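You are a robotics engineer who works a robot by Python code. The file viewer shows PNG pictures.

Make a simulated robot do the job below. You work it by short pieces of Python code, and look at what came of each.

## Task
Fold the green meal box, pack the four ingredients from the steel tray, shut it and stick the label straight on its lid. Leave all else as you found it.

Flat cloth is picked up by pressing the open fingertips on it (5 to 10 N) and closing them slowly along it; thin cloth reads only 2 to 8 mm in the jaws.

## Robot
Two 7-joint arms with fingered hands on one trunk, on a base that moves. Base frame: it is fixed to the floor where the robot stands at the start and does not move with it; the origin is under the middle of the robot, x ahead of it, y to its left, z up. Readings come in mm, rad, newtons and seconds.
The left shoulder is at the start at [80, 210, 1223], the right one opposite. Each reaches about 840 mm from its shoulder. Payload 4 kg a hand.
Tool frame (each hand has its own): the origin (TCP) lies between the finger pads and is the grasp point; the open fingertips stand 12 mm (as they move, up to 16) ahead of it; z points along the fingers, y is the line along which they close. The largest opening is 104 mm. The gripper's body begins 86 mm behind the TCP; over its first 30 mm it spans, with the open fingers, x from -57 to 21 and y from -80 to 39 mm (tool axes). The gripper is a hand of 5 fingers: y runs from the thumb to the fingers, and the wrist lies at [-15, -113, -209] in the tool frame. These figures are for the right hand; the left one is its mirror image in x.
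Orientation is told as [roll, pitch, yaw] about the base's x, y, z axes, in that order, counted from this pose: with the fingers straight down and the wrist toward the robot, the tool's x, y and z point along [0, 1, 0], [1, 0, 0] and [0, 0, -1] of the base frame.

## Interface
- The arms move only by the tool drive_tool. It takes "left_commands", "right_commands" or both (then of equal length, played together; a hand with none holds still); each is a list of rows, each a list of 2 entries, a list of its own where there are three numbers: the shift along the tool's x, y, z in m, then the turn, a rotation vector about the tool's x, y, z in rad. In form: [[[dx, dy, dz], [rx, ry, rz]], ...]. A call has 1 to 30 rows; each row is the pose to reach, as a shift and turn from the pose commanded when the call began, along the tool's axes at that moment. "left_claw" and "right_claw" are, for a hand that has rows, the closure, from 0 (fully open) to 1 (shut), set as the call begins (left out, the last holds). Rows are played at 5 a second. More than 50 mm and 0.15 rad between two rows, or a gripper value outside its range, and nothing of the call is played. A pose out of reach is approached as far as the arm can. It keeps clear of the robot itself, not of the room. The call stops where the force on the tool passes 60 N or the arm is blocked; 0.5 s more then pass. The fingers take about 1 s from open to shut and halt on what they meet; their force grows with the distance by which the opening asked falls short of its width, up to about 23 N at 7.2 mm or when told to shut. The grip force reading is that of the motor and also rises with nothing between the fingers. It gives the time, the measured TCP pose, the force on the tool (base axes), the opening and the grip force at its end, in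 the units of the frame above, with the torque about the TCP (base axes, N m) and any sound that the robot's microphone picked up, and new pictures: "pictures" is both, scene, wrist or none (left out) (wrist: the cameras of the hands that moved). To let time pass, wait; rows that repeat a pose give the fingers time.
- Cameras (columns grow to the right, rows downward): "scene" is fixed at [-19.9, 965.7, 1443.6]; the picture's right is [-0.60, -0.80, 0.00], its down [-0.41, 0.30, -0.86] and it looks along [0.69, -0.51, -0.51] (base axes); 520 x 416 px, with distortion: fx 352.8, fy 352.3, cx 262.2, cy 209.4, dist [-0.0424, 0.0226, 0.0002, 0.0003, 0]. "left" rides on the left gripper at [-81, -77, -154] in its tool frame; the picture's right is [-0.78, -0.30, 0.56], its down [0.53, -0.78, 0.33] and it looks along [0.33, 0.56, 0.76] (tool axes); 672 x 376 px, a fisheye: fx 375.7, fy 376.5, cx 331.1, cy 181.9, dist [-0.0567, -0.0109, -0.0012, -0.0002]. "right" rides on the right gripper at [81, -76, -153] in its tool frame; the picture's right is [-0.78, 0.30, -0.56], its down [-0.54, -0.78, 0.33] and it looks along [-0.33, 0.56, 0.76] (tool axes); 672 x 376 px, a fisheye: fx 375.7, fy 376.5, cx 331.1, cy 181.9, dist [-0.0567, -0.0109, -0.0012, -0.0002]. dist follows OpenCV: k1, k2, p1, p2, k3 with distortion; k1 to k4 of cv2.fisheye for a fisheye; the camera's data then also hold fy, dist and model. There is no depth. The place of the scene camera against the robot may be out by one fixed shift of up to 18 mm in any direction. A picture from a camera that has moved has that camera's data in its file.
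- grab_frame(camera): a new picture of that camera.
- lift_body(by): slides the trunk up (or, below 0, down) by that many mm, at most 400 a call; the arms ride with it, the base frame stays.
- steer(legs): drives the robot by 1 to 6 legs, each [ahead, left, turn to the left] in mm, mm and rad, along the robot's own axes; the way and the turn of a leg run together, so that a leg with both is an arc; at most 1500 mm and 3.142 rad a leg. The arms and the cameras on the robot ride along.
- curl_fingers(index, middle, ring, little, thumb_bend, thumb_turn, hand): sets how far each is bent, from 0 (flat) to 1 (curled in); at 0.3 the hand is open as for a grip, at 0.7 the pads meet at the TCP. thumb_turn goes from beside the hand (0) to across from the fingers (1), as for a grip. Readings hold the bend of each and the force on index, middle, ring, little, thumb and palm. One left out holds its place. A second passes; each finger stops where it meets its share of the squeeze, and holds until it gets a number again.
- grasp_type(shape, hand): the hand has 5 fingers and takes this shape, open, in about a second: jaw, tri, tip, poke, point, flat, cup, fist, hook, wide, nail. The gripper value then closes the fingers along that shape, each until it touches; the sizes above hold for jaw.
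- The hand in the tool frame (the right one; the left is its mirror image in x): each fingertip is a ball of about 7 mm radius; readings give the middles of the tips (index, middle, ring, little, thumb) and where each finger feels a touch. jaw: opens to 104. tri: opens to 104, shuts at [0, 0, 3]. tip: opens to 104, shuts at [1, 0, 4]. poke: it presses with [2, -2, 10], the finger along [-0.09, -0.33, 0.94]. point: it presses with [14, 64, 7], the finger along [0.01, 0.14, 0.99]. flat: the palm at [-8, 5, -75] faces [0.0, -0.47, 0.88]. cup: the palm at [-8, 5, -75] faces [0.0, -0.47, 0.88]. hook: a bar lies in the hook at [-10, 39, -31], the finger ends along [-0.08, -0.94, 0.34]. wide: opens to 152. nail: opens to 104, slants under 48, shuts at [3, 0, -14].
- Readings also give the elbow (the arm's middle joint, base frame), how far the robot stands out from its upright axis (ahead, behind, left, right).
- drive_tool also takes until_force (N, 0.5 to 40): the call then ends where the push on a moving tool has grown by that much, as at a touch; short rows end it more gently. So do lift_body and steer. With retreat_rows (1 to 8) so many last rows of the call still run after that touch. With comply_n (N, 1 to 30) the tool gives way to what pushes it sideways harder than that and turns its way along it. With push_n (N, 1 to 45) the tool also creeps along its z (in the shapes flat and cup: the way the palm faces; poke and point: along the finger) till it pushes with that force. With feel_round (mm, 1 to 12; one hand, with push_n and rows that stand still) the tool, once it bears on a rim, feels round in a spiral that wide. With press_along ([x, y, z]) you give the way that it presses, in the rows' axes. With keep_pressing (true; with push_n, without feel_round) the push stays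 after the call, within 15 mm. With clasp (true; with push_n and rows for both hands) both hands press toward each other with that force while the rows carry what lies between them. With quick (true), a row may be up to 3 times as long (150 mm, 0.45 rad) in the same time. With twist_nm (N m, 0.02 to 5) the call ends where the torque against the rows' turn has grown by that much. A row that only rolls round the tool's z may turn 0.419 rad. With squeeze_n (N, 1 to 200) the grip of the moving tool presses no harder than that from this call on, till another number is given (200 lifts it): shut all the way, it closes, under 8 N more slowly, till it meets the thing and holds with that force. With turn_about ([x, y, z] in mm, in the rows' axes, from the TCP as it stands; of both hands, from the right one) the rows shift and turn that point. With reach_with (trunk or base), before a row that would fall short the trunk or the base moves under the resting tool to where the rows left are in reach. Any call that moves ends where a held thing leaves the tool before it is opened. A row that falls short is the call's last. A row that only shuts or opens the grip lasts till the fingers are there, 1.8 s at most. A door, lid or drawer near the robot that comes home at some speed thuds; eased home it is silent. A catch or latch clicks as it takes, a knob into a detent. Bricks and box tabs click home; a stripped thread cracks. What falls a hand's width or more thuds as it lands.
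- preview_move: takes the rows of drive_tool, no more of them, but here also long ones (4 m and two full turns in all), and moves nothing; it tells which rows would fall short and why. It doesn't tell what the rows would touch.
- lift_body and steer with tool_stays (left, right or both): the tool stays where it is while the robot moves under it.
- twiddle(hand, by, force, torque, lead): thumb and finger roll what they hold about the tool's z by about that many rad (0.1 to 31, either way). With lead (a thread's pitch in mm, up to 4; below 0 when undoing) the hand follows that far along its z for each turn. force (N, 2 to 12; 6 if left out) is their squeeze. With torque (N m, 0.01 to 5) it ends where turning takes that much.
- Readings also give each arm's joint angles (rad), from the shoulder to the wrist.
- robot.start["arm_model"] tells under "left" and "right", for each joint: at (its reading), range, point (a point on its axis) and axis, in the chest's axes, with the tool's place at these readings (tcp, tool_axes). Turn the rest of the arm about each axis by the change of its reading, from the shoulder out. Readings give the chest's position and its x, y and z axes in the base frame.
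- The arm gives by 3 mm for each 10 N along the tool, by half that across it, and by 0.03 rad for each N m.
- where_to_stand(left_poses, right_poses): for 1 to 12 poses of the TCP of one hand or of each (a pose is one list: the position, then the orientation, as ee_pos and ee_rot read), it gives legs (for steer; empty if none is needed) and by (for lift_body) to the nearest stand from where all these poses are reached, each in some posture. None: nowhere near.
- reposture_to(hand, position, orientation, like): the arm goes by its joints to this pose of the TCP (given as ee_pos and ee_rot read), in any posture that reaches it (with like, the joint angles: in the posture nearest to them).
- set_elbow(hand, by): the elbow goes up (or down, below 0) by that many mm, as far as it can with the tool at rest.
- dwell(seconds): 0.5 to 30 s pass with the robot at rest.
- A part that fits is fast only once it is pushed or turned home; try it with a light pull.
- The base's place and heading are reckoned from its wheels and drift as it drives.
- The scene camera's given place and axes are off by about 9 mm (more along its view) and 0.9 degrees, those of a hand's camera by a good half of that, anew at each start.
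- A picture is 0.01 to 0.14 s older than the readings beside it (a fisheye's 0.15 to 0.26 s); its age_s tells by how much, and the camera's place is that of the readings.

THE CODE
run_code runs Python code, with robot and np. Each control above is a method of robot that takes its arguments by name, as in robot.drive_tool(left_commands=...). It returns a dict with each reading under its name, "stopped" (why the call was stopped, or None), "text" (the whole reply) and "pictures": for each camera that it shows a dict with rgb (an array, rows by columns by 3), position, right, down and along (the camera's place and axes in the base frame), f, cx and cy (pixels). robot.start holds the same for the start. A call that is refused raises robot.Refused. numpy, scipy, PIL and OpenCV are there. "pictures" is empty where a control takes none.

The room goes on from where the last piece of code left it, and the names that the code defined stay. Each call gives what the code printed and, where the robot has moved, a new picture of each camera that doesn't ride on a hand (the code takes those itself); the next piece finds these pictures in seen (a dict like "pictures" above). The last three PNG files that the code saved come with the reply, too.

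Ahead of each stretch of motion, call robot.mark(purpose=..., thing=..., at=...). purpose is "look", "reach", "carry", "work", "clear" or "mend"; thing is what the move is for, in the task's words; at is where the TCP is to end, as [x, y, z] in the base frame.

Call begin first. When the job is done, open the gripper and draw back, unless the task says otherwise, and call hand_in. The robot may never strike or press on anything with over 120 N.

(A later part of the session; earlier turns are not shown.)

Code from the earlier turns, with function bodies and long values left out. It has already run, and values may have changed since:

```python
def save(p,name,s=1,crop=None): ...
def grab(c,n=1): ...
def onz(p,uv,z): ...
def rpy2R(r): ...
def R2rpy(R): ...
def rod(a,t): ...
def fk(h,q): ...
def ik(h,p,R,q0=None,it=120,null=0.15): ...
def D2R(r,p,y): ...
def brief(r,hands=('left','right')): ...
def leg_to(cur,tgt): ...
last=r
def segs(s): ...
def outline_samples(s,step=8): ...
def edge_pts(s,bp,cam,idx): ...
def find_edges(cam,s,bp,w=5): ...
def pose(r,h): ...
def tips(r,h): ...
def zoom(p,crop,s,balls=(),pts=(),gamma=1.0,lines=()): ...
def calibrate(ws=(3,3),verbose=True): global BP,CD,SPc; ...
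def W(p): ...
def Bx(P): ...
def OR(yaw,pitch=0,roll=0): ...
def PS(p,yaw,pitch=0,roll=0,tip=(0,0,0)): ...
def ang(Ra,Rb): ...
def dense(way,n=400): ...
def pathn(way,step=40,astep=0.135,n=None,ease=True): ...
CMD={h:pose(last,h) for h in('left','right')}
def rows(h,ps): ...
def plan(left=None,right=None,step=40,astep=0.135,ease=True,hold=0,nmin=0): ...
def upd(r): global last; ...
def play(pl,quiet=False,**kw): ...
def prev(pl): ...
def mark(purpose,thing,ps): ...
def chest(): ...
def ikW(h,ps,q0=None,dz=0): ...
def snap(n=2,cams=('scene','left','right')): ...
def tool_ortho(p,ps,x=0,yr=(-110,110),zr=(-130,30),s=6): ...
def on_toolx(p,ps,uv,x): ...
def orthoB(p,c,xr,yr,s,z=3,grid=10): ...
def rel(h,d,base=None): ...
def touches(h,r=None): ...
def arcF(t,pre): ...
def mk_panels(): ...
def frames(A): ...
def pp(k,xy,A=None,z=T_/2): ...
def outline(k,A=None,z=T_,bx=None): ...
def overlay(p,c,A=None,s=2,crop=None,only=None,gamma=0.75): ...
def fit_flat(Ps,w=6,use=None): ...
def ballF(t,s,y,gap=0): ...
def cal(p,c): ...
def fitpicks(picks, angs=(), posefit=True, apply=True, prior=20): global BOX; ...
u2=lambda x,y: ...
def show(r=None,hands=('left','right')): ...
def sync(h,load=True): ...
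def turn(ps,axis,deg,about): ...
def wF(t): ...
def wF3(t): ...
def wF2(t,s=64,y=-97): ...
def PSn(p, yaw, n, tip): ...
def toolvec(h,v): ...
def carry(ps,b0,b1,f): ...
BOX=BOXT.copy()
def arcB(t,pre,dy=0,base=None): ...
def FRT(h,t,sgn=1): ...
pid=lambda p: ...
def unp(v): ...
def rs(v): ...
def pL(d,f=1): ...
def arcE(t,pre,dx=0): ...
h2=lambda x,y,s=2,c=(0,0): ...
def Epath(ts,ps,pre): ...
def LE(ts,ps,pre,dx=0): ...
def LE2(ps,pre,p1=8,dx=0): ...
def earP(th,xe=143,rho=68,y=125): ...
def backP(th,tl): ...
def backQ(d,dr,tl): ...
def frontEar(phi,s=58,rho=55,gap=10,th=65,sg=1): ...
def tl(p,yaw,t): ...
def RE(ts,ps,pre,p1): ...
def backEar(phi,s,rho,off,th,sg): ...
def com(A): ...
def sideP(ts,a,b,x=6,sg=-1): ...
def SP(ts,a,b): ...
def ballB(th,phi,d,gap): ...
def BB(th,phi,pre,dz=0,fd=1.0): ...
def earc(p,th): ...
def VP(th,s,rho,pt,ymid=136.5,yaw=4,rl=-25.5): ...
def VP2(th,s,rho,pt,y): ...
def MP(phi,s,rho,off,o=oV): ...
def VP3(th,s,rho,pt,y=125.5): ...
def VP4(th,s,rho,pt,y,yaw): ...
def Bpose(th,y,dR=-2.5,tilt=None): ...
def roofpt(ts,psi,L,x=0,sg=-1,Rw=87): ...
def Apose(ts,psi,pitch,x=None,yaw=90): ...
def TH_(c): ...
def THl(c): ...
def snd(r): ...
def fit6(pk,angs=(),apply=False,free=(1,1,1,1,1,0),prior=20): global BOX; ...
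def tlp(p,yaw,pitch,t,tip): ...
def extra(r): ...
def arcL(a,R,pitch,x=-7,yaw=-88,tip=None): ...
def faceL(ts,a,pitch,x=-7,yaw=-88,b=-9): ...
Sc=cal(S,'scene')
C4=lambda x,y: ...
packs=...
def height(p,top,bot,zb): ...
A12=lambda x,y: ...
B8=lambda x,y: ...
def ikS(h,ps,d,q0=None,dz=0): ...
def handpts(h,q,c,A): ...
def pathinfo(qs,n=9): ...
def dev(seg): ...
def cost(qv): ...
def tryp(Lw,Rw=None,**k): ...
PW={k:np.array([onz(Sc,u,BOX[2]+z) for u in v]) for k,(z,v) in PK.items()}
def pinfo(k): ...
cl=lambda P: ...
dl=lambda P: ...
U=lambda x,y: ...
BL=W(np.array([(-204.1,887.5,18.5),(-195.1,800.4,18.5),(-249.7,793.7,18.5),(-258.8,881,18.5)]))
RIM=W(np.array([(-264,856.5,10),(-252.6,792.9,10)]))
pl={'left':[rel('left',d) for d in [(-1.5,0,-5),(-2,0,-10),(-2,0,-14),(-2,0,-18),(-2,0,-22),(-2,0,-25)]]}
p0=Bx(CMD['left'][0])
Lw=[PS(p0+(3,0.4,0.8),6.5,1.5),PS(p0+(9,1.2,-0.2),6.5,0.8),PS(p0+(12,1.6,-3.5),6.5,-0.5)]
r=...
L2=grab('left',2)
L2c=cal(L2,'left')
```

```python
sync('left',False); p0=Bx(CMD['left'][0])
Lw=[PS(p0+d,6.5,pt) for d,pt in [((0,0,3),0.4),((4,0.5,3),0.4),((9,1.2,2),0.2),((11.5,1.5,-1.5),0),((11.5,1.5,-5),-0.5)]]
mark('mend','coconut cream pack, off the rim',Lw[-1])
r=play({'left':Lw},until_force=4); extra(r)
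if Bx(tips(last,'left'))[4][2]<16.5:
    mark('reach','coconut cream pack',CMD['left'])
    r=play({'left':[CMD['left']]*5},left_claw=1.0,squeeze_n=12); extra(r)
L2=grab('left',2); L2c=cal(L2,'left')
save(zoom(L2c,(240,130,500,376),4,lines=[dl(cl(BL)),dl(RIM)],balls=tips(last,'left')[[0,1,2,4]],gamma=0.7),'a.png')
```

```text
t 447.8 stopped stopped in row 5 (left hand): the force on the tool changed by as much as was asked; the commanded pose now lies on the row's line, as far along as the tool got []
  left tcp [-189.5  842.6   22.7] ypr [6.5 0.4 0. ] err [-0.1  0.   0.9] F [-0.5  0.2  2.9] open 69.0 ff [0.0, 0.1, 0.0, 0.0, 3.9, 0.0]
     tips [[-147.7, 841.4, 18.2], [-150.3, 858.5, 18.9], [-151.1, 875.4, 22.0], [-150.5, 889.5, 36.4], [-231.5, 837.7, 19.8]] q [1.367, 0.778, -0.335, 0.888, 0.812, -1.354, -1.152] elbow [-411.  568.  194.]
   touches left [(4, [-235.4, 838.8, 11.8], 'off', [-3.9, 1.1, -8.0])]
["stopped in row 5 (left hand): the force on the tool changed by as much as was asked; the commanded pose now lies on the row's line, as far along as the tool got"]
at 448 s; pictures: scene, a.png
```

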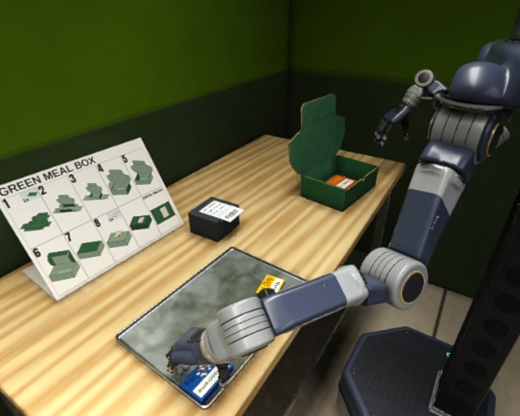

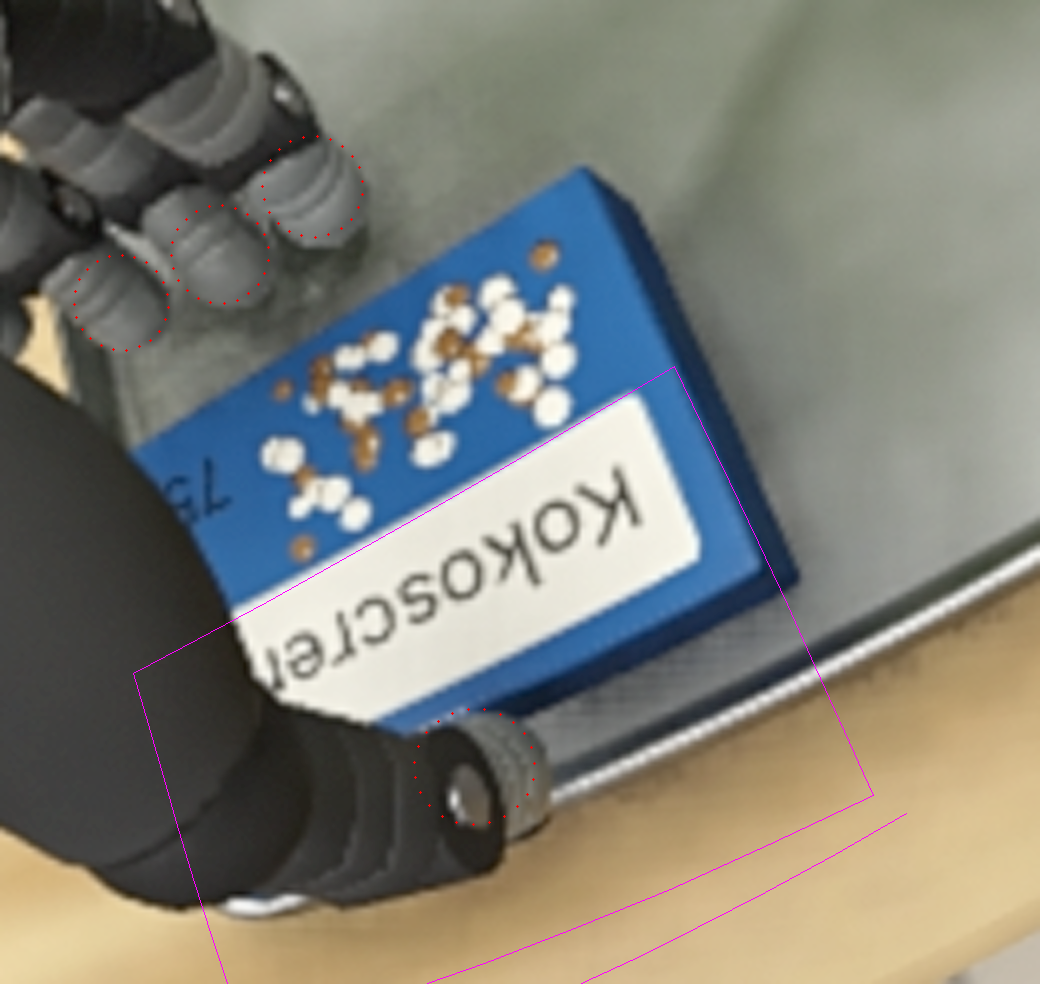

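```python
S3=cal(grab('scene',6),'scene')
TR0=np.array([onz(Sc,C4(*u),BOX[2]+10) for u in packs['tray']])
save(zoom(S3,(100,230,340,416),5,lines=[dl(cl(TR0)),dl(cl(PW['yellow'])),dl(cl(PW['blue']))],balls=tips(last,'left')[[4]]),'a.png')
print(Bx(TR0).round(0))
```

```text
[[  46.  533.   10.]
 [-214.  494.   10.]
 [-270.  886.   10.]
 [ -13.  926.   10.]]
at 448 s; pictures: a.png
```

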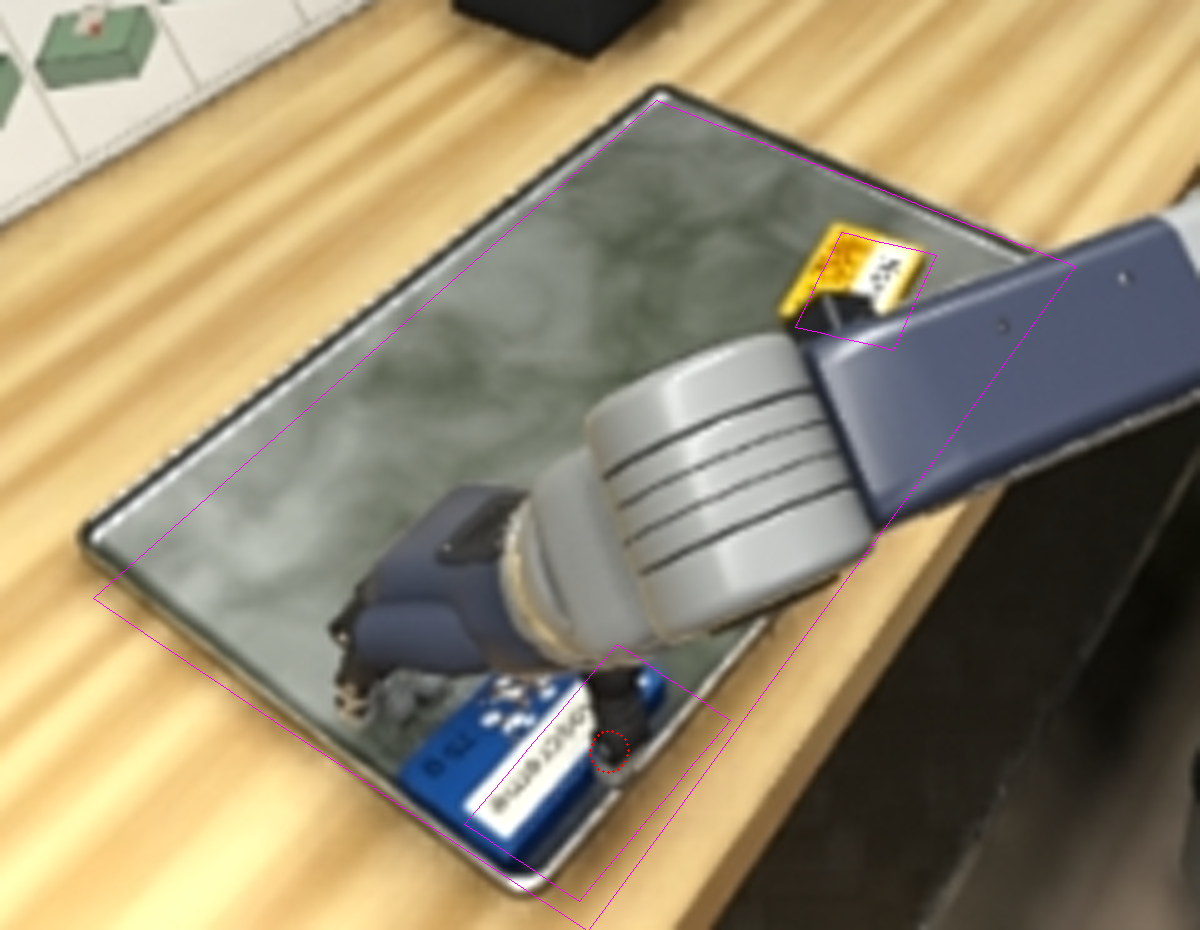

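```python
p0=Bx(CMD['left'][0])
Lw=[PS(p0+d,6.5,0.4) for d in [(-6,-0.7,-0.5),(-15,-1.8,-0.5),(-22,-2.6,-0.5),(-24,-2.9,0)]]
mark('mend','steel tray, back to its place',Lw[-1])
r=play({'left':Lw+[PS(p0+(-24,-2.9,3),6.5,0.4),PS(p0+(-24,-2.9,6),6.5,0.4)]}); extra(r)
L2=grab('left',2); L2c=cal(L2,'left')
save(zoom(L2c,(240,130,500,376),4,lines=[dl(cl(BL)),dl(RIM)],balls=tips(last,'left')[[0,1,2,4]],gamma=0.7),'a.png')
S3=cal(grab('scene',3),'scene')
save(zoom(S3,(100,230,340,416),4,lines=[dl(cl(TR0)),dl(cl(PW['yellow'])),dl(cl(PW['blue']))],balls=tips(last,'left')[[4]]),'b.png')
```

```text
t 449.5 stopped None []
  left tcp [-213.9  839.6   26.7] ypr [ 6.6  0.1 -0. ] err [-0.4 -0.1 -1.1] F [ 0.6  0.5 -0.3] open 69.2 ff [0.4, 0.5, 0.0, 0.0, 0.1, 0.0]
     tips [[-172.1, 838.4, 22.5], [-173.2, 855.5, 22.8], [-175.5, 872.4, 26.3], [-175.0, 886.5, 40.7], [-255.8, 834.6, 23.5]] q [1.421, 0.749, -0.323, 0.951, 0.81, -1.408, -1.176] elbow [-418.  560.  187.]
   touches left [(0, [-179.0, 838.4, 21.3], 'off', [-6.9, 0.0, -1.2]), (1, [-179.4, 854.8, 21.6], 'off', [-6.2, -0.6, -1.2])]
[]
at 450 s; pictures: scene, a.png, b.png
```

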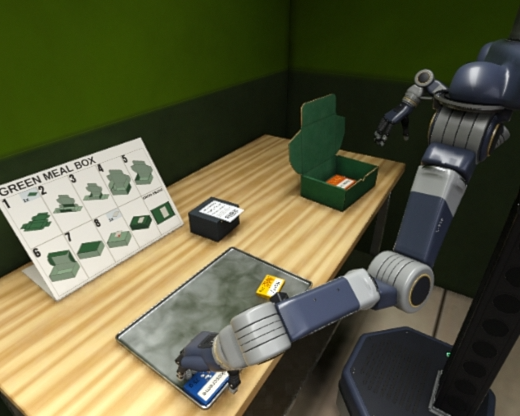

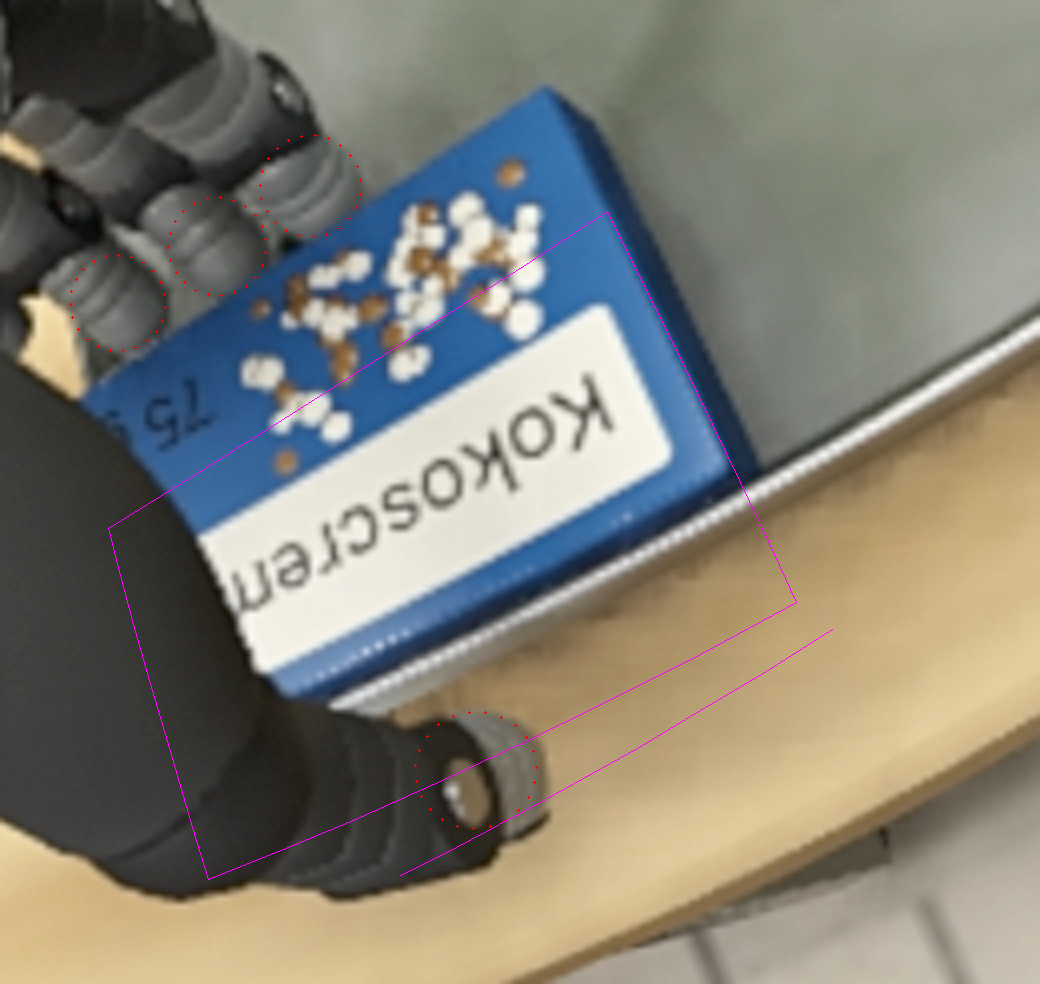

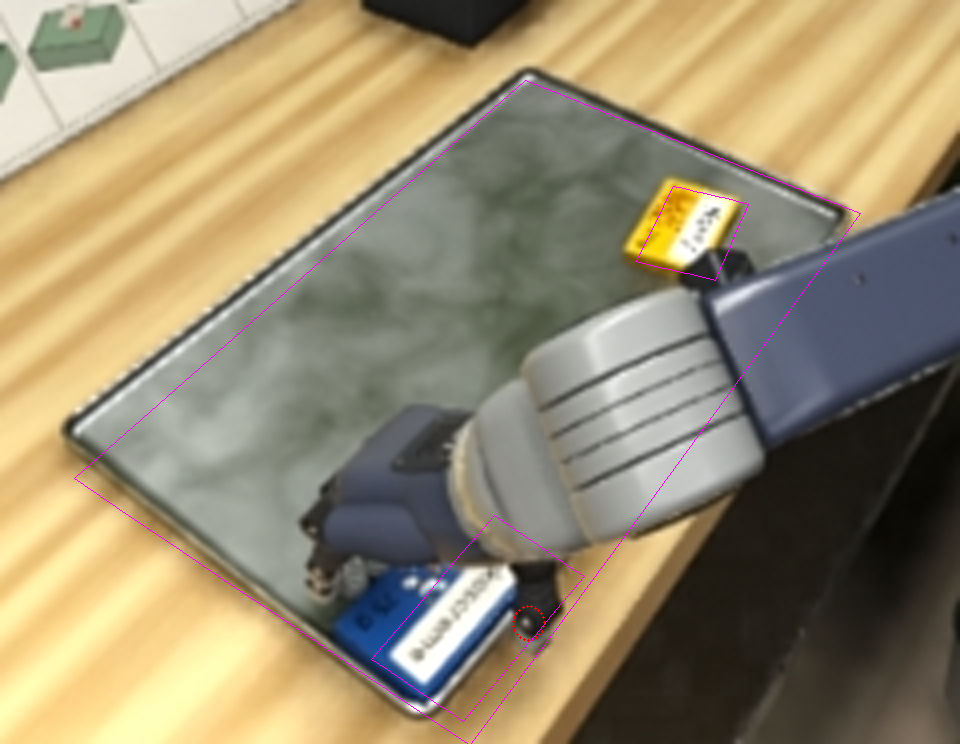

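```python
V=lambda x,y:h2(x,y,4,(240,130))
P=np.array([Bx(onz(L2c,V(*u),BOX[2]+21.3)) for u in [(90,385),(548,88),(730,472),(290,680)]]); print(P.round(1))
print([Bx(onz(L2c,V(*u),BOX[2]+12.5)).round(1) for u in [(335,705),(760,488)]])
p0=Bx(CMD['left'][0])
Lw=[PS(p0+d,5,pt) for d,pt in [((10,0.8,0.5),0.4),((20,1.6,0.5),0.4),((29,2.3,0.5),0.4),((35,2.8,0),0.2)]]
mark('work','coconut cream pack, off the rim',Lw[-1])
r=play({'left':Lw},until_force=2.5); extra(r)
L2=grab('left',2); L2c=cal(L2,'left')
save(zoom(L2c,(240,130,500,376),4,balls=tips(last,'left')[[0,1,2,4]],gamma=0.7),'a.png')
```

```text
[[-182.6  884.2   21.3]
 [-176.6  801.5   21.3]
 [-233.4  795.5   21.3]
 [-236.5  858.9   21.3]]
[array([-239.4,  858.8,   12.5]), array([-234. ,  795.2,   12.5])]
t 451.3 stopped None []
  left tcp [-180.1  843.1   27.4] ypr [ 5.1  0.2 -0.1] err [-1.7  0.6 -0.4] F [-0.8 -0.   0.8] open 69.1 ff [0.1, 0.1, 0.1, 0.0, 1.4, 0.1]
     tips [[-138.4, 840.8, 23.1], [-140.2, 857.7, 23.1], [-140.9, 874.9, 26.8], [-140.0, 889.0, 41.2], [-223.8, 839.4, 24.1]] q [1.34, 0.803, -0.326, 0.864, 0.815, -1.361, -1.161] elbow [-403.  570.  196.]
   touches left [(4, [-218.0, 839.7, 19.9], 'off', [5.8, 0.3, -4.2])]
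[]
at 451 s; pictures: scene, a.png
```

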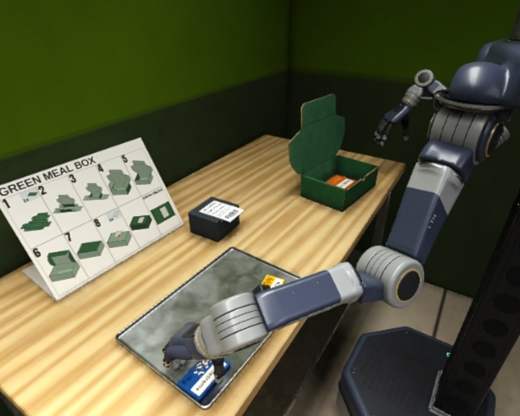

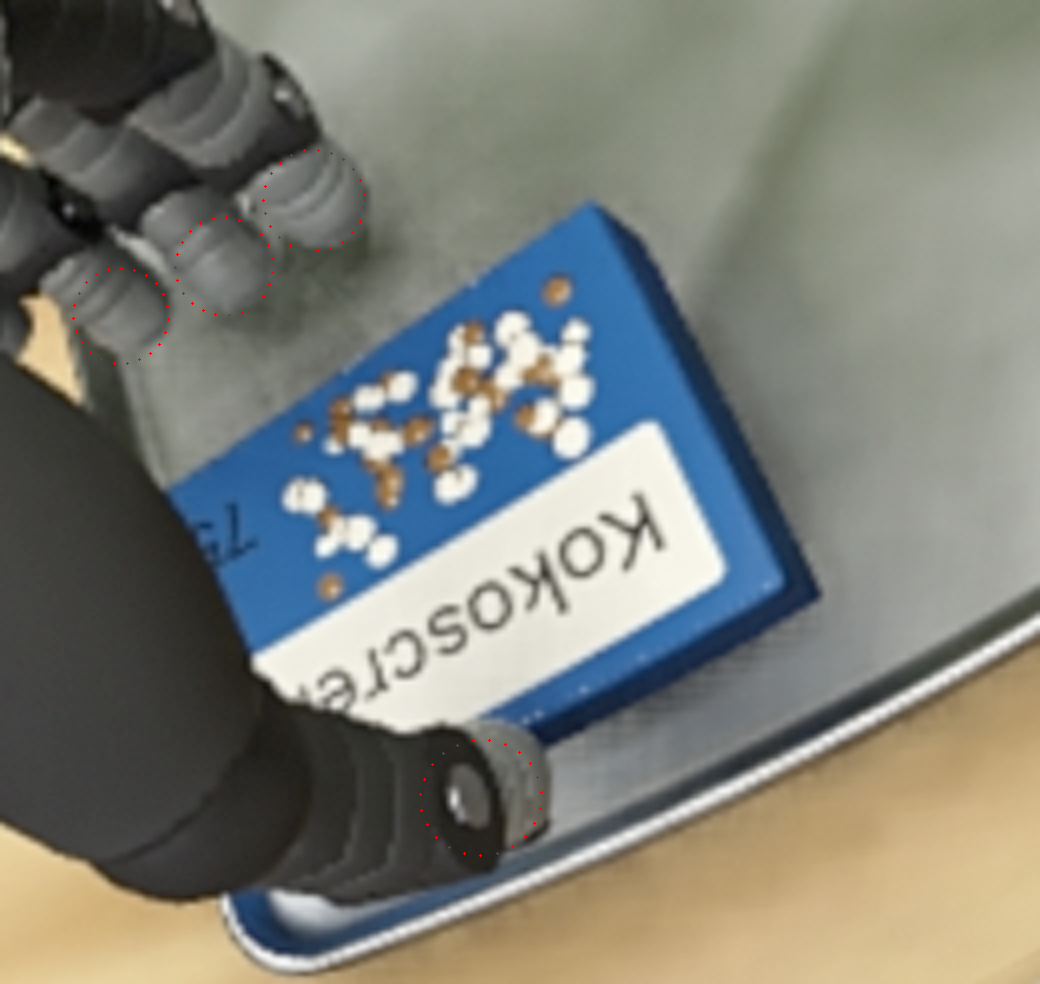

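```python
p0=Bx(CMD['left'][0])
Lw=[PS(p0+d,6,pt) for d,pt in [((-3,-0.3,-0.5),0),((-4,-0.4,-5),-0.3),((-4,-0.4,-9.5),-0.5)]]
mark('reach','coconut cream pack',Lw[-1])
r=play({'left':Lw},until_force=3); extra(r)
if Bx(tips(last,'left'))[4][2]<18:
    r=play({'left':[CMD['left']]*5},left_claw=1.0,squeeze_n=12); extra(r)
L2=grab('left',2); L2c=cal(L2,'left')
save(zoom(L2c,(240,130,500,376),4,balls=tips(last,'left')[[0,1,2,4]],gamma=0.7),'a.png')
```

```text
t 452.4 stopped None []
  left tcp [-182.9  842.6   17.4] ypr [ 6.1 -0.4 -0.1] err [-0.4  0.5 -0.9] F [-0.4  0.2  0.2] open 67.9 ff [0.0, 0.0, 0.0, 0.0, 0.2, 0.0]
     tips [[-141.1, 841.0, 13.5], [-143.2, 857.9, 13.5], [-144.2, 875.1, 17.3], [-143.7, 889.1, 31.7], [-225.4, 837.9, 14.1]] q [1.347, 0.784, -0.316, 0.855, 0.819, -1.335, -1.176] elbow [-407.  569.  196.]
[]
t 454.4 stopped None []
  left tcp [-182.   842.5   17. ] ypr [ 6.  -0.6  0.2] err [ 0.5  0.4 -1.3] F [-0.8 -0.5  0.3] open 49.7 ff [6.0, 3.4, 2.3, 0.0, 11.9, 0.0]
     tips [[-149.4, 839.5, 14.0], [-150.8, 856.3, 13.8], [-154.3, 873.4, 16.9], [-157.6, 887.8, 30.1], [-214.3, 838.3, 13.4]] q [1.347, 0.78, -0.316, 0.859, 0.82, -1.333, -1.18] elbow [-405.  565.  194.]
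     mean F [-0.02 -0.43 -0.01]
   touches left [(0, [-154.8, 839.0, 13.2], 'off', [-5.5, -0.5, -0.9]), (1, [-157.0, 856.1, 13.1], 'off', [-6.2, -0.2, -0.7]), (2, [-159.9, 873.8, 16.9], 'off', [-5.7, 0.4, -0.1]), (4, [-211.0, 838.8, 13.8], 'off', [3.3, 0.5, 0.3])]
[]
at 454 s; pictures: scene, a.png
```

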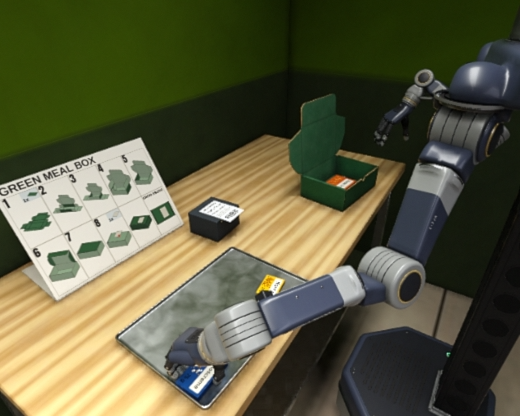

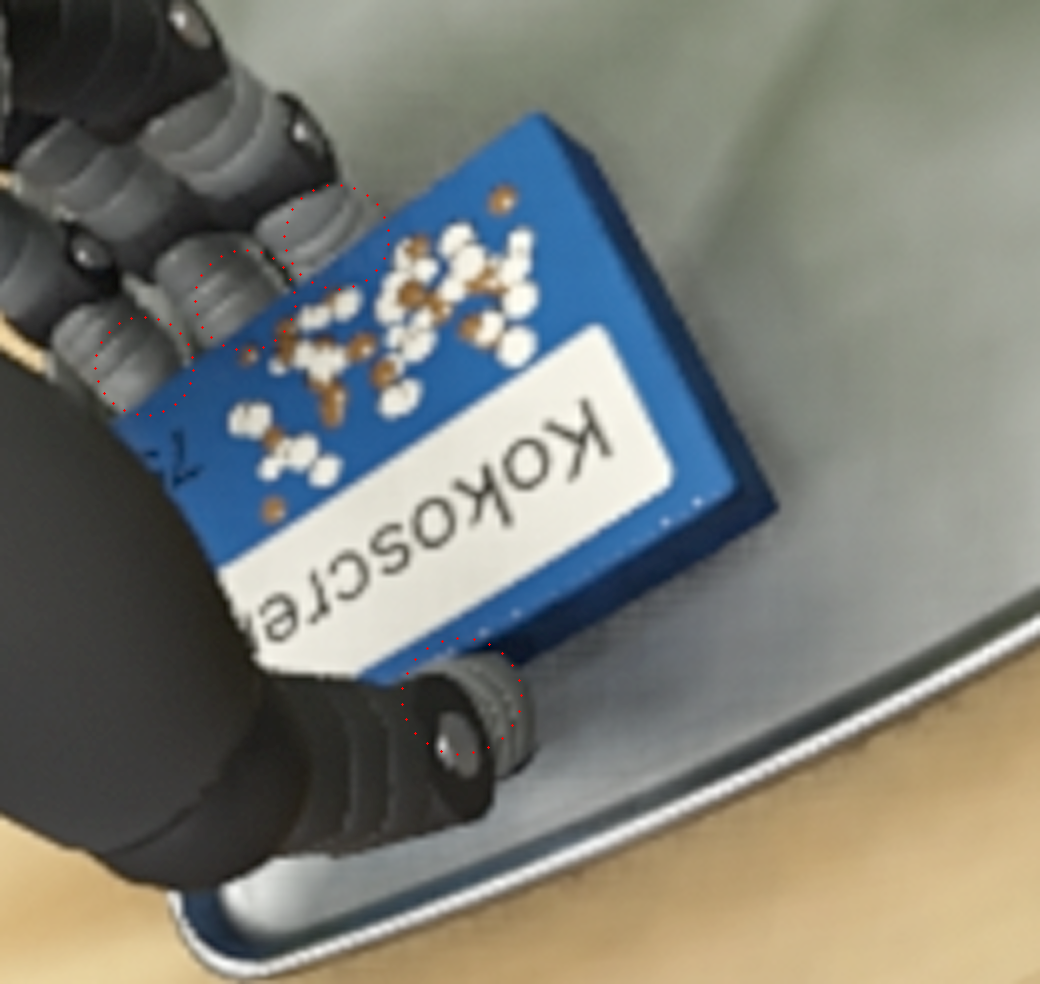

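```python
p0=Bx(CMD['left'][0])
Lw=[PS(p0+d,6,-0.5) for d in [(-7,-0.8,1),(-16,-1.8,1),(-25,-2.8,1),(-33,-3.7,1),(-38,-4.2,1)]]
mark('mend','steel tray, back to its place',Lw[-1])
r=play({'left':Lw},until_force=8); extra(r)
S3=cal(grab('scene',3),'scene')
save(zoom(S3,(100,230,340,416),4,lines=[dl(cl(TR0)),dl(cl(PW['yellow']))]),'b.png')
Lw=[rel('left',(3,0,25)),PS((-205,800,100),6,-0.8),PS((-120,540,140),5,-0.8),PS((-8,85,142),1,-0.8),PS((0,8,118),0,-0.8),PS((0,6,90),0,-0.8),PS((0,6,66),0,-0.8)]
pl=plan(left=Lw,step=44); pl['left']=[rel('left',(1.5,0,5))]+pl['left']; r=prev(pl)
```

```text
t 456.4 stopped None []
  left tcp [-219.3  836.9   17.6] ypr [ 6.1 -0.6  0.2] err [ 1.1 -1.  -1.7] F [2.1 0.8 0.4] open 49.2 ff [6.6, 4.0, 2.6, 0.0, 15.6, 0.0]
     tips [[-186.7, 834.0, 14.6], [-188.2, 850.7, 14.4], [-191.6, 867.9, 17.5], [-196.5, 882.7, 30.2], [-253.6, 833.5, 14.1]] q [1.429, 0.726, -0.304, 0.946, 0.813, -1.403, -1.22] elbow [-421.  554.  182.]
   touches left [(0, [-191.8, 833.3, 13.0], 'off', [-5.1, -0.7, -1.7]), (1, [-193.3, 851.3, 14.1], 'off', [-5.1, 0.6, -0.3]), (2, [-196.7, 866.8, 18.0], 'off', [-5.0, -1.0, 0.4]), (4, [-250.5, 833.9, 14.6], 'off', [3.1, 0.4, 0.4])]
[]
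25 rows: every row is in reach
at 456 s; pictures: scene, b.png
```

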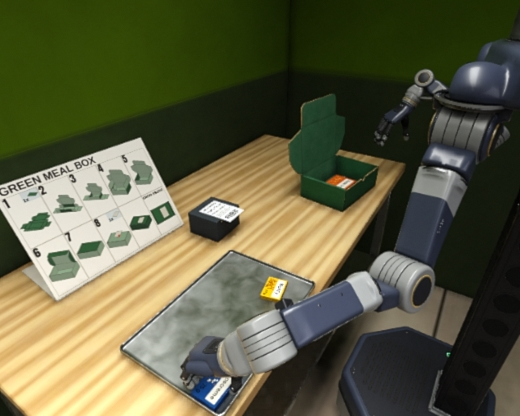

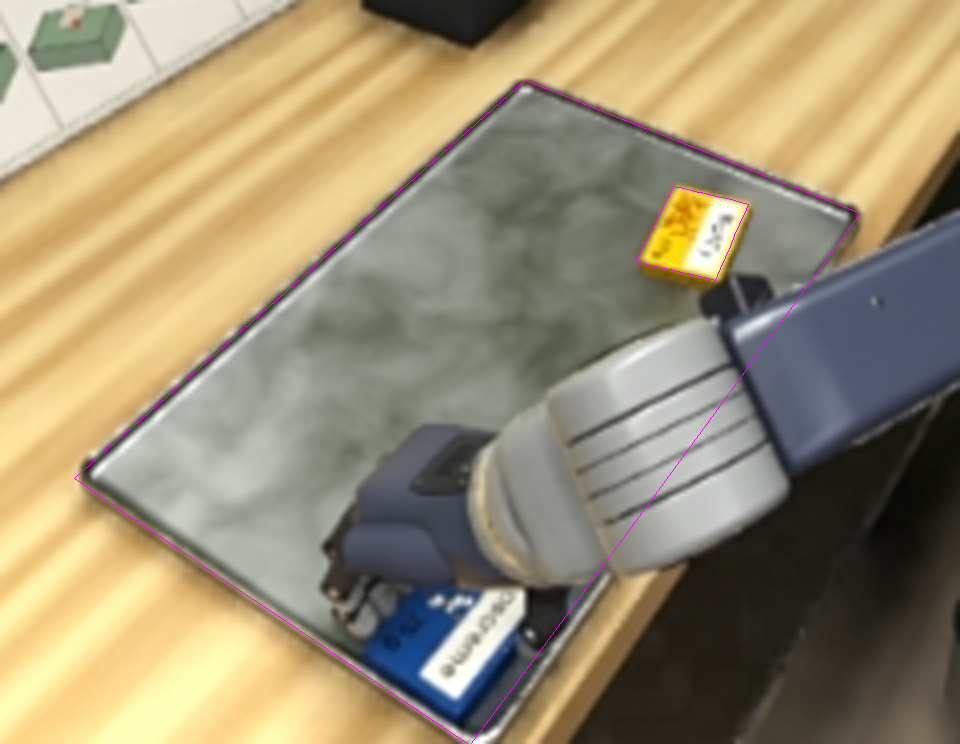

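```python
mark('carry','coconut cream pack',PS((2,5,48),0))
r=play(pl); extra(r)
if not r['stopped']:
    off=Bx(CMD['left'][0])-Bx(pose(last,'left')[0])
    pl=plan(left=[PS((4+off[0],4+off[1],54+off[2]),0,-0.8),PS((4+off[0],4+off[1],40+off[2]),0,-0.8)],step=5,ease=False); r=play(pl,until_force=2.5); extra(r)
Pq=snap(2,('left',)); save(overlay(Pq['left'],'left',only=['base','front','back']),'a.png')
```

```text
t 462.4 stopped None []
  left tcp [-0.7  4.4 67.4] ypr [-0.1 -1.  -0.2] err [-0.7 -1.6  1.4] F [ 0.  0. -1.] open 49.0 ff [5.9, 3.4, 1.8, 0.0, 11.1, 0.0]
     tips [[30.7, -1.1, 63.4], [31.8, 14.8, 64.3], [29.6, 31.4, 68.2], [26.9, 47.5, 79.9], [-35.1, 4.7, 63.7]] q [-0.51, 0.845, -0.883, 1.15, 0.012, -1.47, 1.175] elbow [-219.  298.  214.]
   touches left [(0, [25.5, -1.4, 63.9], 'off', [-5.2, -0.3, 0.4]), (1, [26.5, 15.0, 64.2], 'off', [-5.3, 0.2, -0.1]), (2, [25.5, 31.0, 68.1], 'off', [-4.1, -0.4, -0.2]), (4, [-29.9, 4.3, 63.6], 'off', [5.2, -0.4, -0.1])]
[]
t 464.2 stopped stopped in row 6 (left hand): the force on the tool changed by as much as was asked; the commanded pose now lies on the row's line, as far along as the tool got []
  left tcp [ 2.8  4.2 46.6] ypr [-0.1 -1.  -0.2] err [0. 0. 0.] F [ 0.1 -0.7  1. ] open 49.5 ff [5.7, 3.7, 2.2, 0.0, 11.6, 0.0]
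     tips [[35.3, -1.5, 43.3], [35.3, 14.5, 43.5], [35.2, 30.8, 47.9], [30.4, 47.3, 59.1], [-31.6, 4.4, 42.9]] q [-0.513, 0.822, -0.885, 1.103, -0.003, -1.412, 1.187] elbow [-221.  304.  207.]
   touches left [(0, [30.3, -1.7, 43.1], 'off', [-5.0, -0.2, -0.2]), (1, [29.4, 14.9, 42.7], 'off', [-5.9, 0.4, -0.8]), (2, [29.9, 31.1, 47.3], 'off', [-5.3, 0.3, -0.6]), (4, [-26.1, 4.5, 43.3], 'off', [5.5, 0.1, 0.4])]
["stopped in row 6 (left hand): the force on the tool changed by as much as was asked; the commanded pose now lies on the row's line, as far along as the tool got"]
at 464 s; pictures: scene, a.png
```

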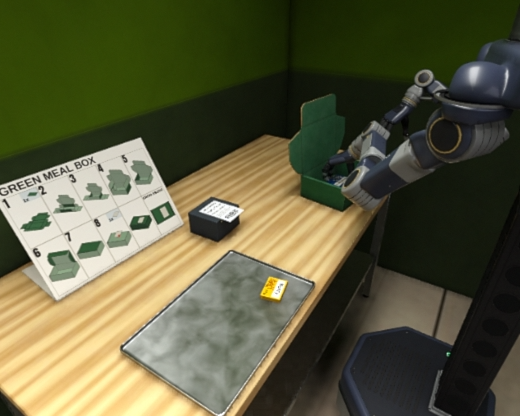

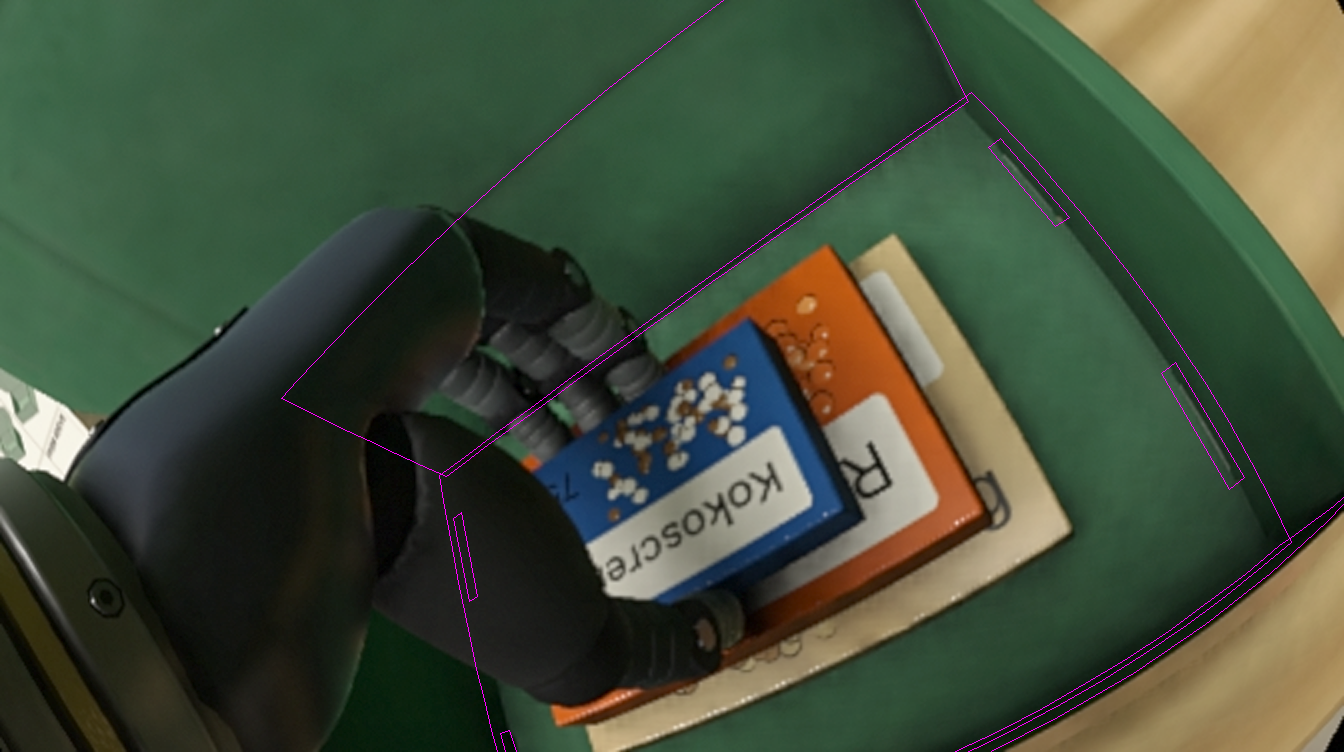

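```python
G=PS((-144.5,574.5,36),21,-0.8)
Lw=[rel('left',(0,0,35)),rel('left',(0,2,68)),PS((-16,90,138),3,-0.8),PS((-115,450,118),17,-0.8),PS((-142,564,72),21,-0.8),G]
pl=plan(left=Lw,step=45); pl['left']=[CMD['left']]*1+pl['left']; r=prev(pl)
if r['text'].startswith('every'):
    mark('clear','coconut cream pack',rel('left',(0,0,68)))
    r=play({'left':pl['left'][:3]},left_claw=0.52,quiet=True); extra(r)
    if not r['stopped']:
        mark('reach','curry pack',G)
        r=play({'left':pl['left'][3:]}); extra(r)
        L2=grab('left',3); L2c=cal(L2,'left')
        save(zoom(L2c,(240,130,500,376),4,lines=[dl(cl(PW['yellow']))],balls=tips(last,'left')[[0,1,2,4]],gamma=1.0),'a.png')
```

```text
18 rows: every row is in reach
[]
t 470.1 stopped None []
  left tcp [-145.7  575.2   35.1] ypr [21.1 -0.7  0. ] err [-1.2  0.7 -0.9] F [0.4 0.  0.4] open 73.7 ff [0.0, 0.0, 0.0, 0.0, 0.0, 0.0]
     tips [[-102.5, 585.6, 32.1], [-108.7, 600.9, 32.1], [-115.1, 615.8, 35.4], [-119.9, 631.2, 48.7], [-187.8, 559.4, 31.7]] q [1.107, -0.045, -0.374, 1.963, 0.281, -1.33, -0.466] elbow [-439.  341.  119.]
[]
at 470 s; pictures: scene, a.png
```

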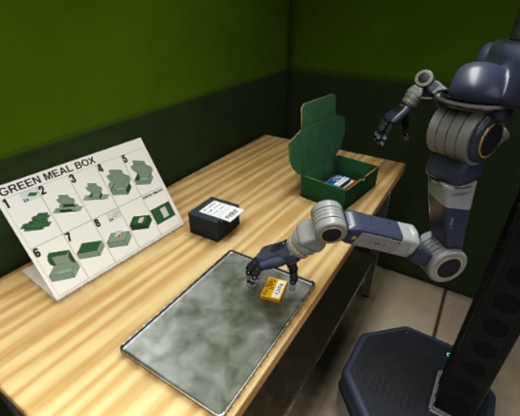

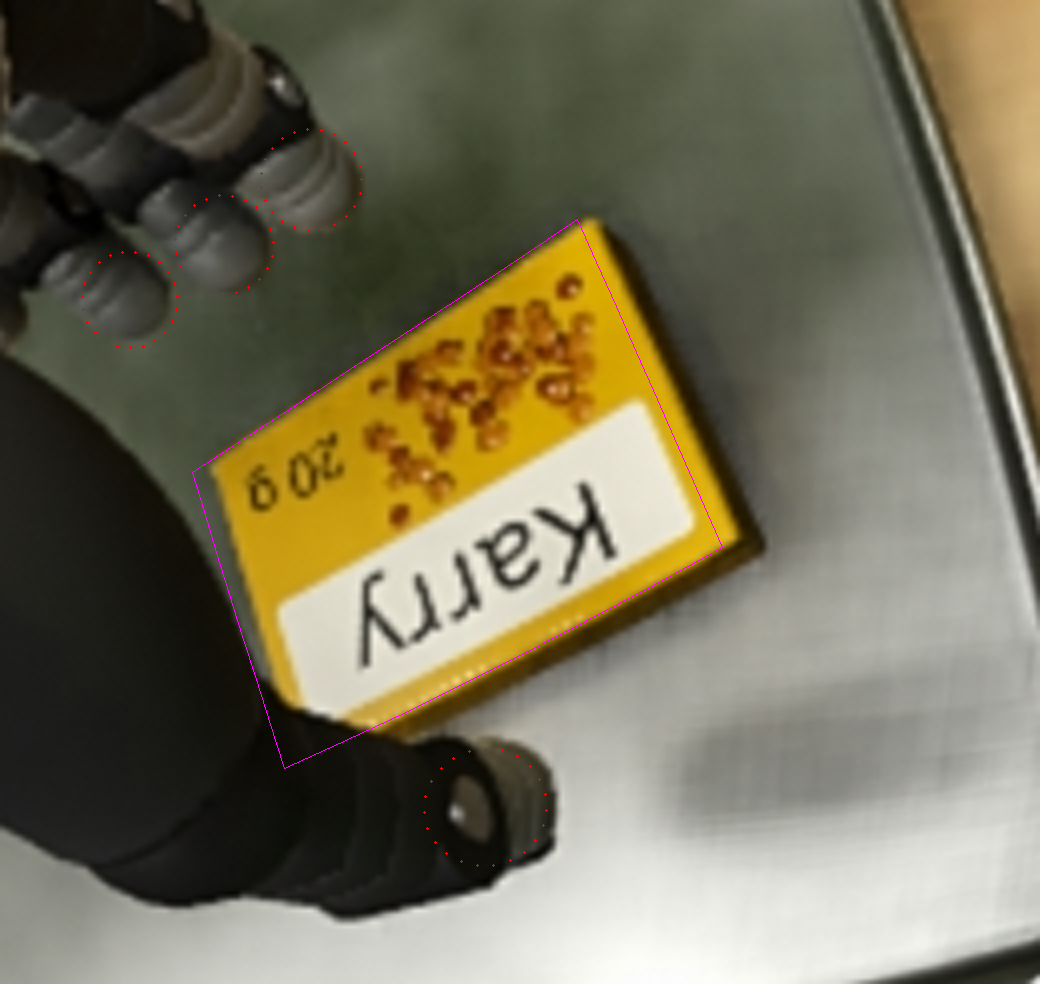

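```python
pl={'left':[rel('left',d) for d in [(1.5,-3,-5),(2.5,-5,-11),(2.5,-5,-16),(2.5,-5,-20),(2.5,-5,-24),(2.5,-5,-27)]]}
r=play(pl,until_force=2.5,left_claw=0.56); extra(r)
if Bx(tips(last,'left'))[4][2]<15:
    r=play({'left':[CMD['left']]*5},left_claw=1.0,squeeze_n=10); extra(r)
L2=grab('left',2); L2c=cal(L2,'left')
save(zoom(L2c,(240,130,500,376),4,balls=tips(last,'left')[[0,1,2,4]],gamma=1),'a.png')
```

```text
t 471.9 stopped stopped in row 6 (left hand): the force on the tool changed by as much as was asked; the commanded pose now lies on the row's line, as far along as the tool got []
  left tcp [-142.3  570.8   16.1] ypr [21.1 -0.6  0. ] err [-0.  -0.1  0.5] F [-0.1 -0.4  1.7] open 66.6 ff [0.1, 0.0, 0.0, 0.0, 1.0, 0.0]
     tips [[-102.7, 579.4, 12.9], [-108.4, 596.1, 12.3], [-114.1, 610.9, 15.9], [-118.3, 626.3, 30.3], [-180.5, 557.0, 12.9]] q [1.096, -0.079, -0.37, 1.92, 0.272, -1.26, -0.483] elbow [-447.  335.  121.]
   touches left [(4, [-184.0, 550.6, 4.5], 'off', [-3.5, -6.4, -8.4])]
["stopped in row 6 (left hand): the force on the tool changed by as much as was asked; the commanded pose now lies on the row's line, as far along as the tool got"]
t 474.6 stopped None []
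  left tcp [-143.4  571.3   16.4] ypr [21.1 -0.7 -0.1] err [-1.1  0.5  0.8] F [ 0.9 -0.4  2.5] open 43.4 ff [5.2, 3.1, 1.4, 0.0, 12.0, 0.1]
     tips [[-115.5, 575.7, 13.1], [-122.5, 591.0, 12.3], [-127.9, 607.4, 17.7], [-136.1, 619.7, 28.4], [-174.2, 558.0, 13.3]] q [1.098, -0.08, -0.368, 1.922, 0.274, -1.262, -0.485] elbow [-447.  335.  121.]
     mean F [-0.34 -0.02  1.37]
   touches left [(0, [-120.5, 573.7, 12.5], 'off', [-5.0, -1.9, -0.6]), (1, [-126.5, 589.8, 13.0], 'off', [-4.1, -1.1, 0.6]), (2, [-133.5, 603.6, 16.5], 'off', [-5.6, -3.9, -1.2]), (4, [-169.8, 560.2, 10.8], 'off', [4.3, 2.2, -2.4])]
[]
at 475 s; pictures: scene, a.png
```

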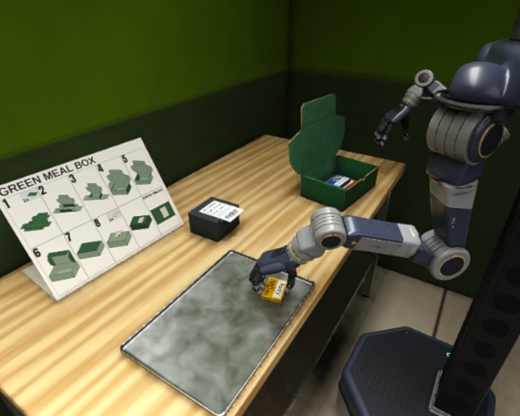

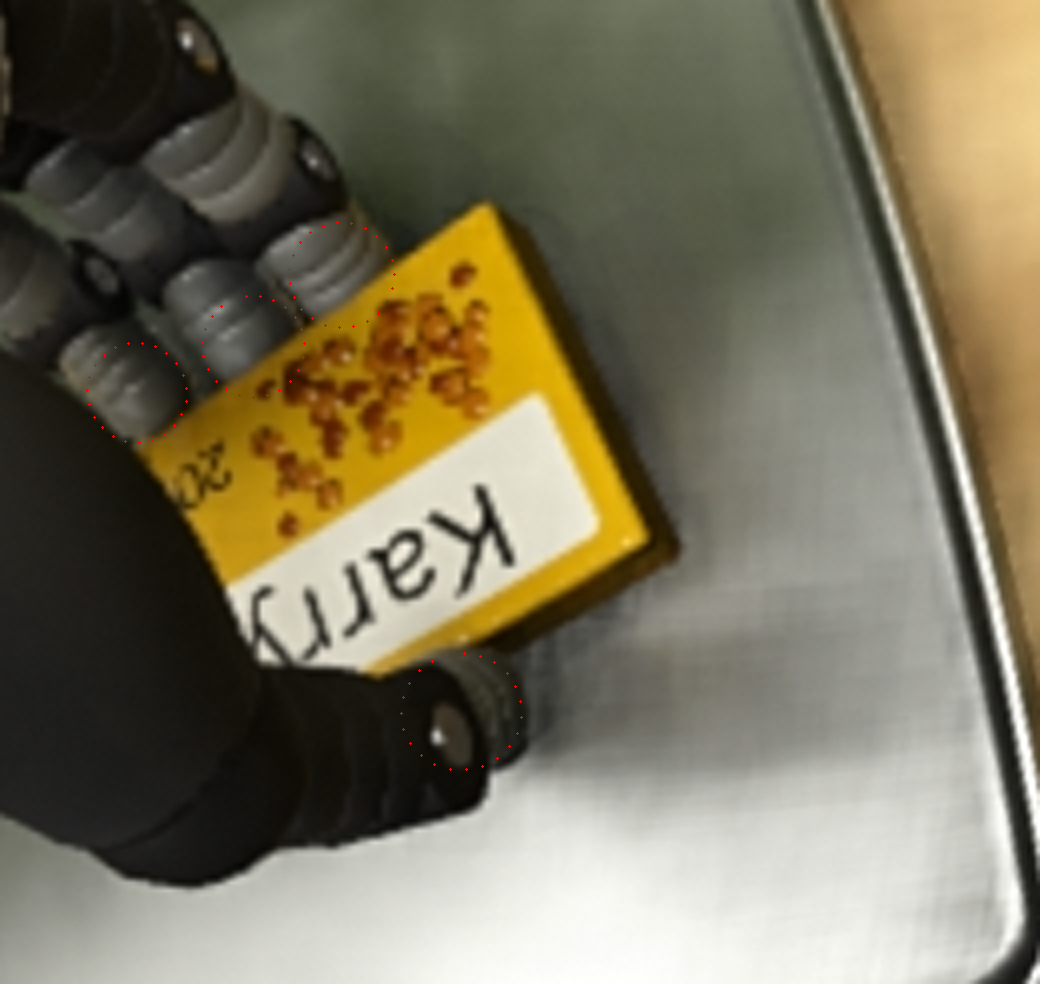

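```python
Lw=[rel('left',(0,0,28)),PS((-136,550,95),19,-0.8),PS((-95,400,135),12,-0.8),PS((-6,75,140),1,-0.8),PS((3,2,112),0,-0.8),PS((3,1,78),0,-0.8)]
pl=plan(left=Lw,step=44); pl['left']=[rel('left',(0,0,6))]+pl['left']; r=prev(pl)
if r['text'].startswith('every'):
    mark('carry','curry pack',PS((3,1,62),0))
    r=play(pl); extra(r)
    if not r['stopped']:
        off=Bx(CMD['left'][0])-Bx(pose(last,'left')[0])
        pl=plan(left=[PS((3+off[0],1+off[1],70+off[2]),0,-0.8),PS((3+off[0],1+off[1],55+off[2]),0,-0.8)],step=5,ease=False); r=play(pl,until_force=2); extra(r)
Pq=snap(2,('left',)); save(overlay(Pq['left'],'left',only=['base','front','back']),'a.png')
```

```text
18 rows: every row is in reach
t 479.2 stopped None []
  left tcp [-0.5  3.3 78.8] ypr [ 0.1 -1.  -0.2] err [-3.5  2.3  0.8] F [-0.3 -0.8  0. ] open 42.2 ff [5.3, 3.0, 1.2, 0.0, 9.4, 0.0]
     tips [[27.1, -2.7, 75.6], [26.1, 14.1, 74.8], [26.4, 30.2, 78.8], [23.6, 45.8, 90.9], [-34.4, 2.8, 75.3]] q [-0.527, 0.853, -0.845, 1.157, 0.0, -1.496, 1.152] elbow [-217.  295.  211.]
   touches left [(0, [22.4, -1.9, 75.3], 'off', [-4.7, 0.8, -0.3]), (1, [21.4, 14.9, 75.3], 'off', [-4.7, 0.8, 0.4]), (2, [20.8, 30.2, 78.7], 'off', [-5.6, -0.0, -0.1]), (4, [-27.4, 3.6, 76.2], 'off', [7.0, 0.8, 0.9])]
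[]
t 480.7 stopped stopped in row 5 (left hand): the force on the tool changed by as much as was asked; the commanded pose now lies on the row's line, as far along as the tool got []
  left tcp [ 4.4 -0.2 61.9] ypr [ 0.1 -0.9 -0.2] err [-0.2 -0.   0.4] F [-1.2 -0.2  1.3] open 42.2 ff [5.3, 3.0, 1.1, 0.0, 9.7, 0.0]
     tips [[32.0, -6.2, 58.7], [31.0, 10.6, 57.9], [31.3, 26.7, 61.9], [28.5, 42.3, 74.0], [-29.5, -0.7, 58.5]] q [-0.541, 0.845, -0.843, 1.1, -0.009, -1.442, 1.164] elbow [-222.  294.  209.]
   touches left [(0, [27.8, -6.3, 57.9], 'off', [-4.2, -0.1, -0.8]), (1, [25.7, 10.3, 58.7], 'off', [-5.3, -0.3, 0.8]), (2, [26.4, 26.6, 61.8], 'off', [-4.9, -0.1, -0.1]), (4, [-22.9, -0.4, 58.6], 'off', [6.6, 0.3, 0.1])]
["stopped in row 5 (left hand): the force on the tool changed by as much as was asked; the commanded pose now lies on the row's line, as far along as the tool got"]
at 481 s; pictures: scene, a.png
```

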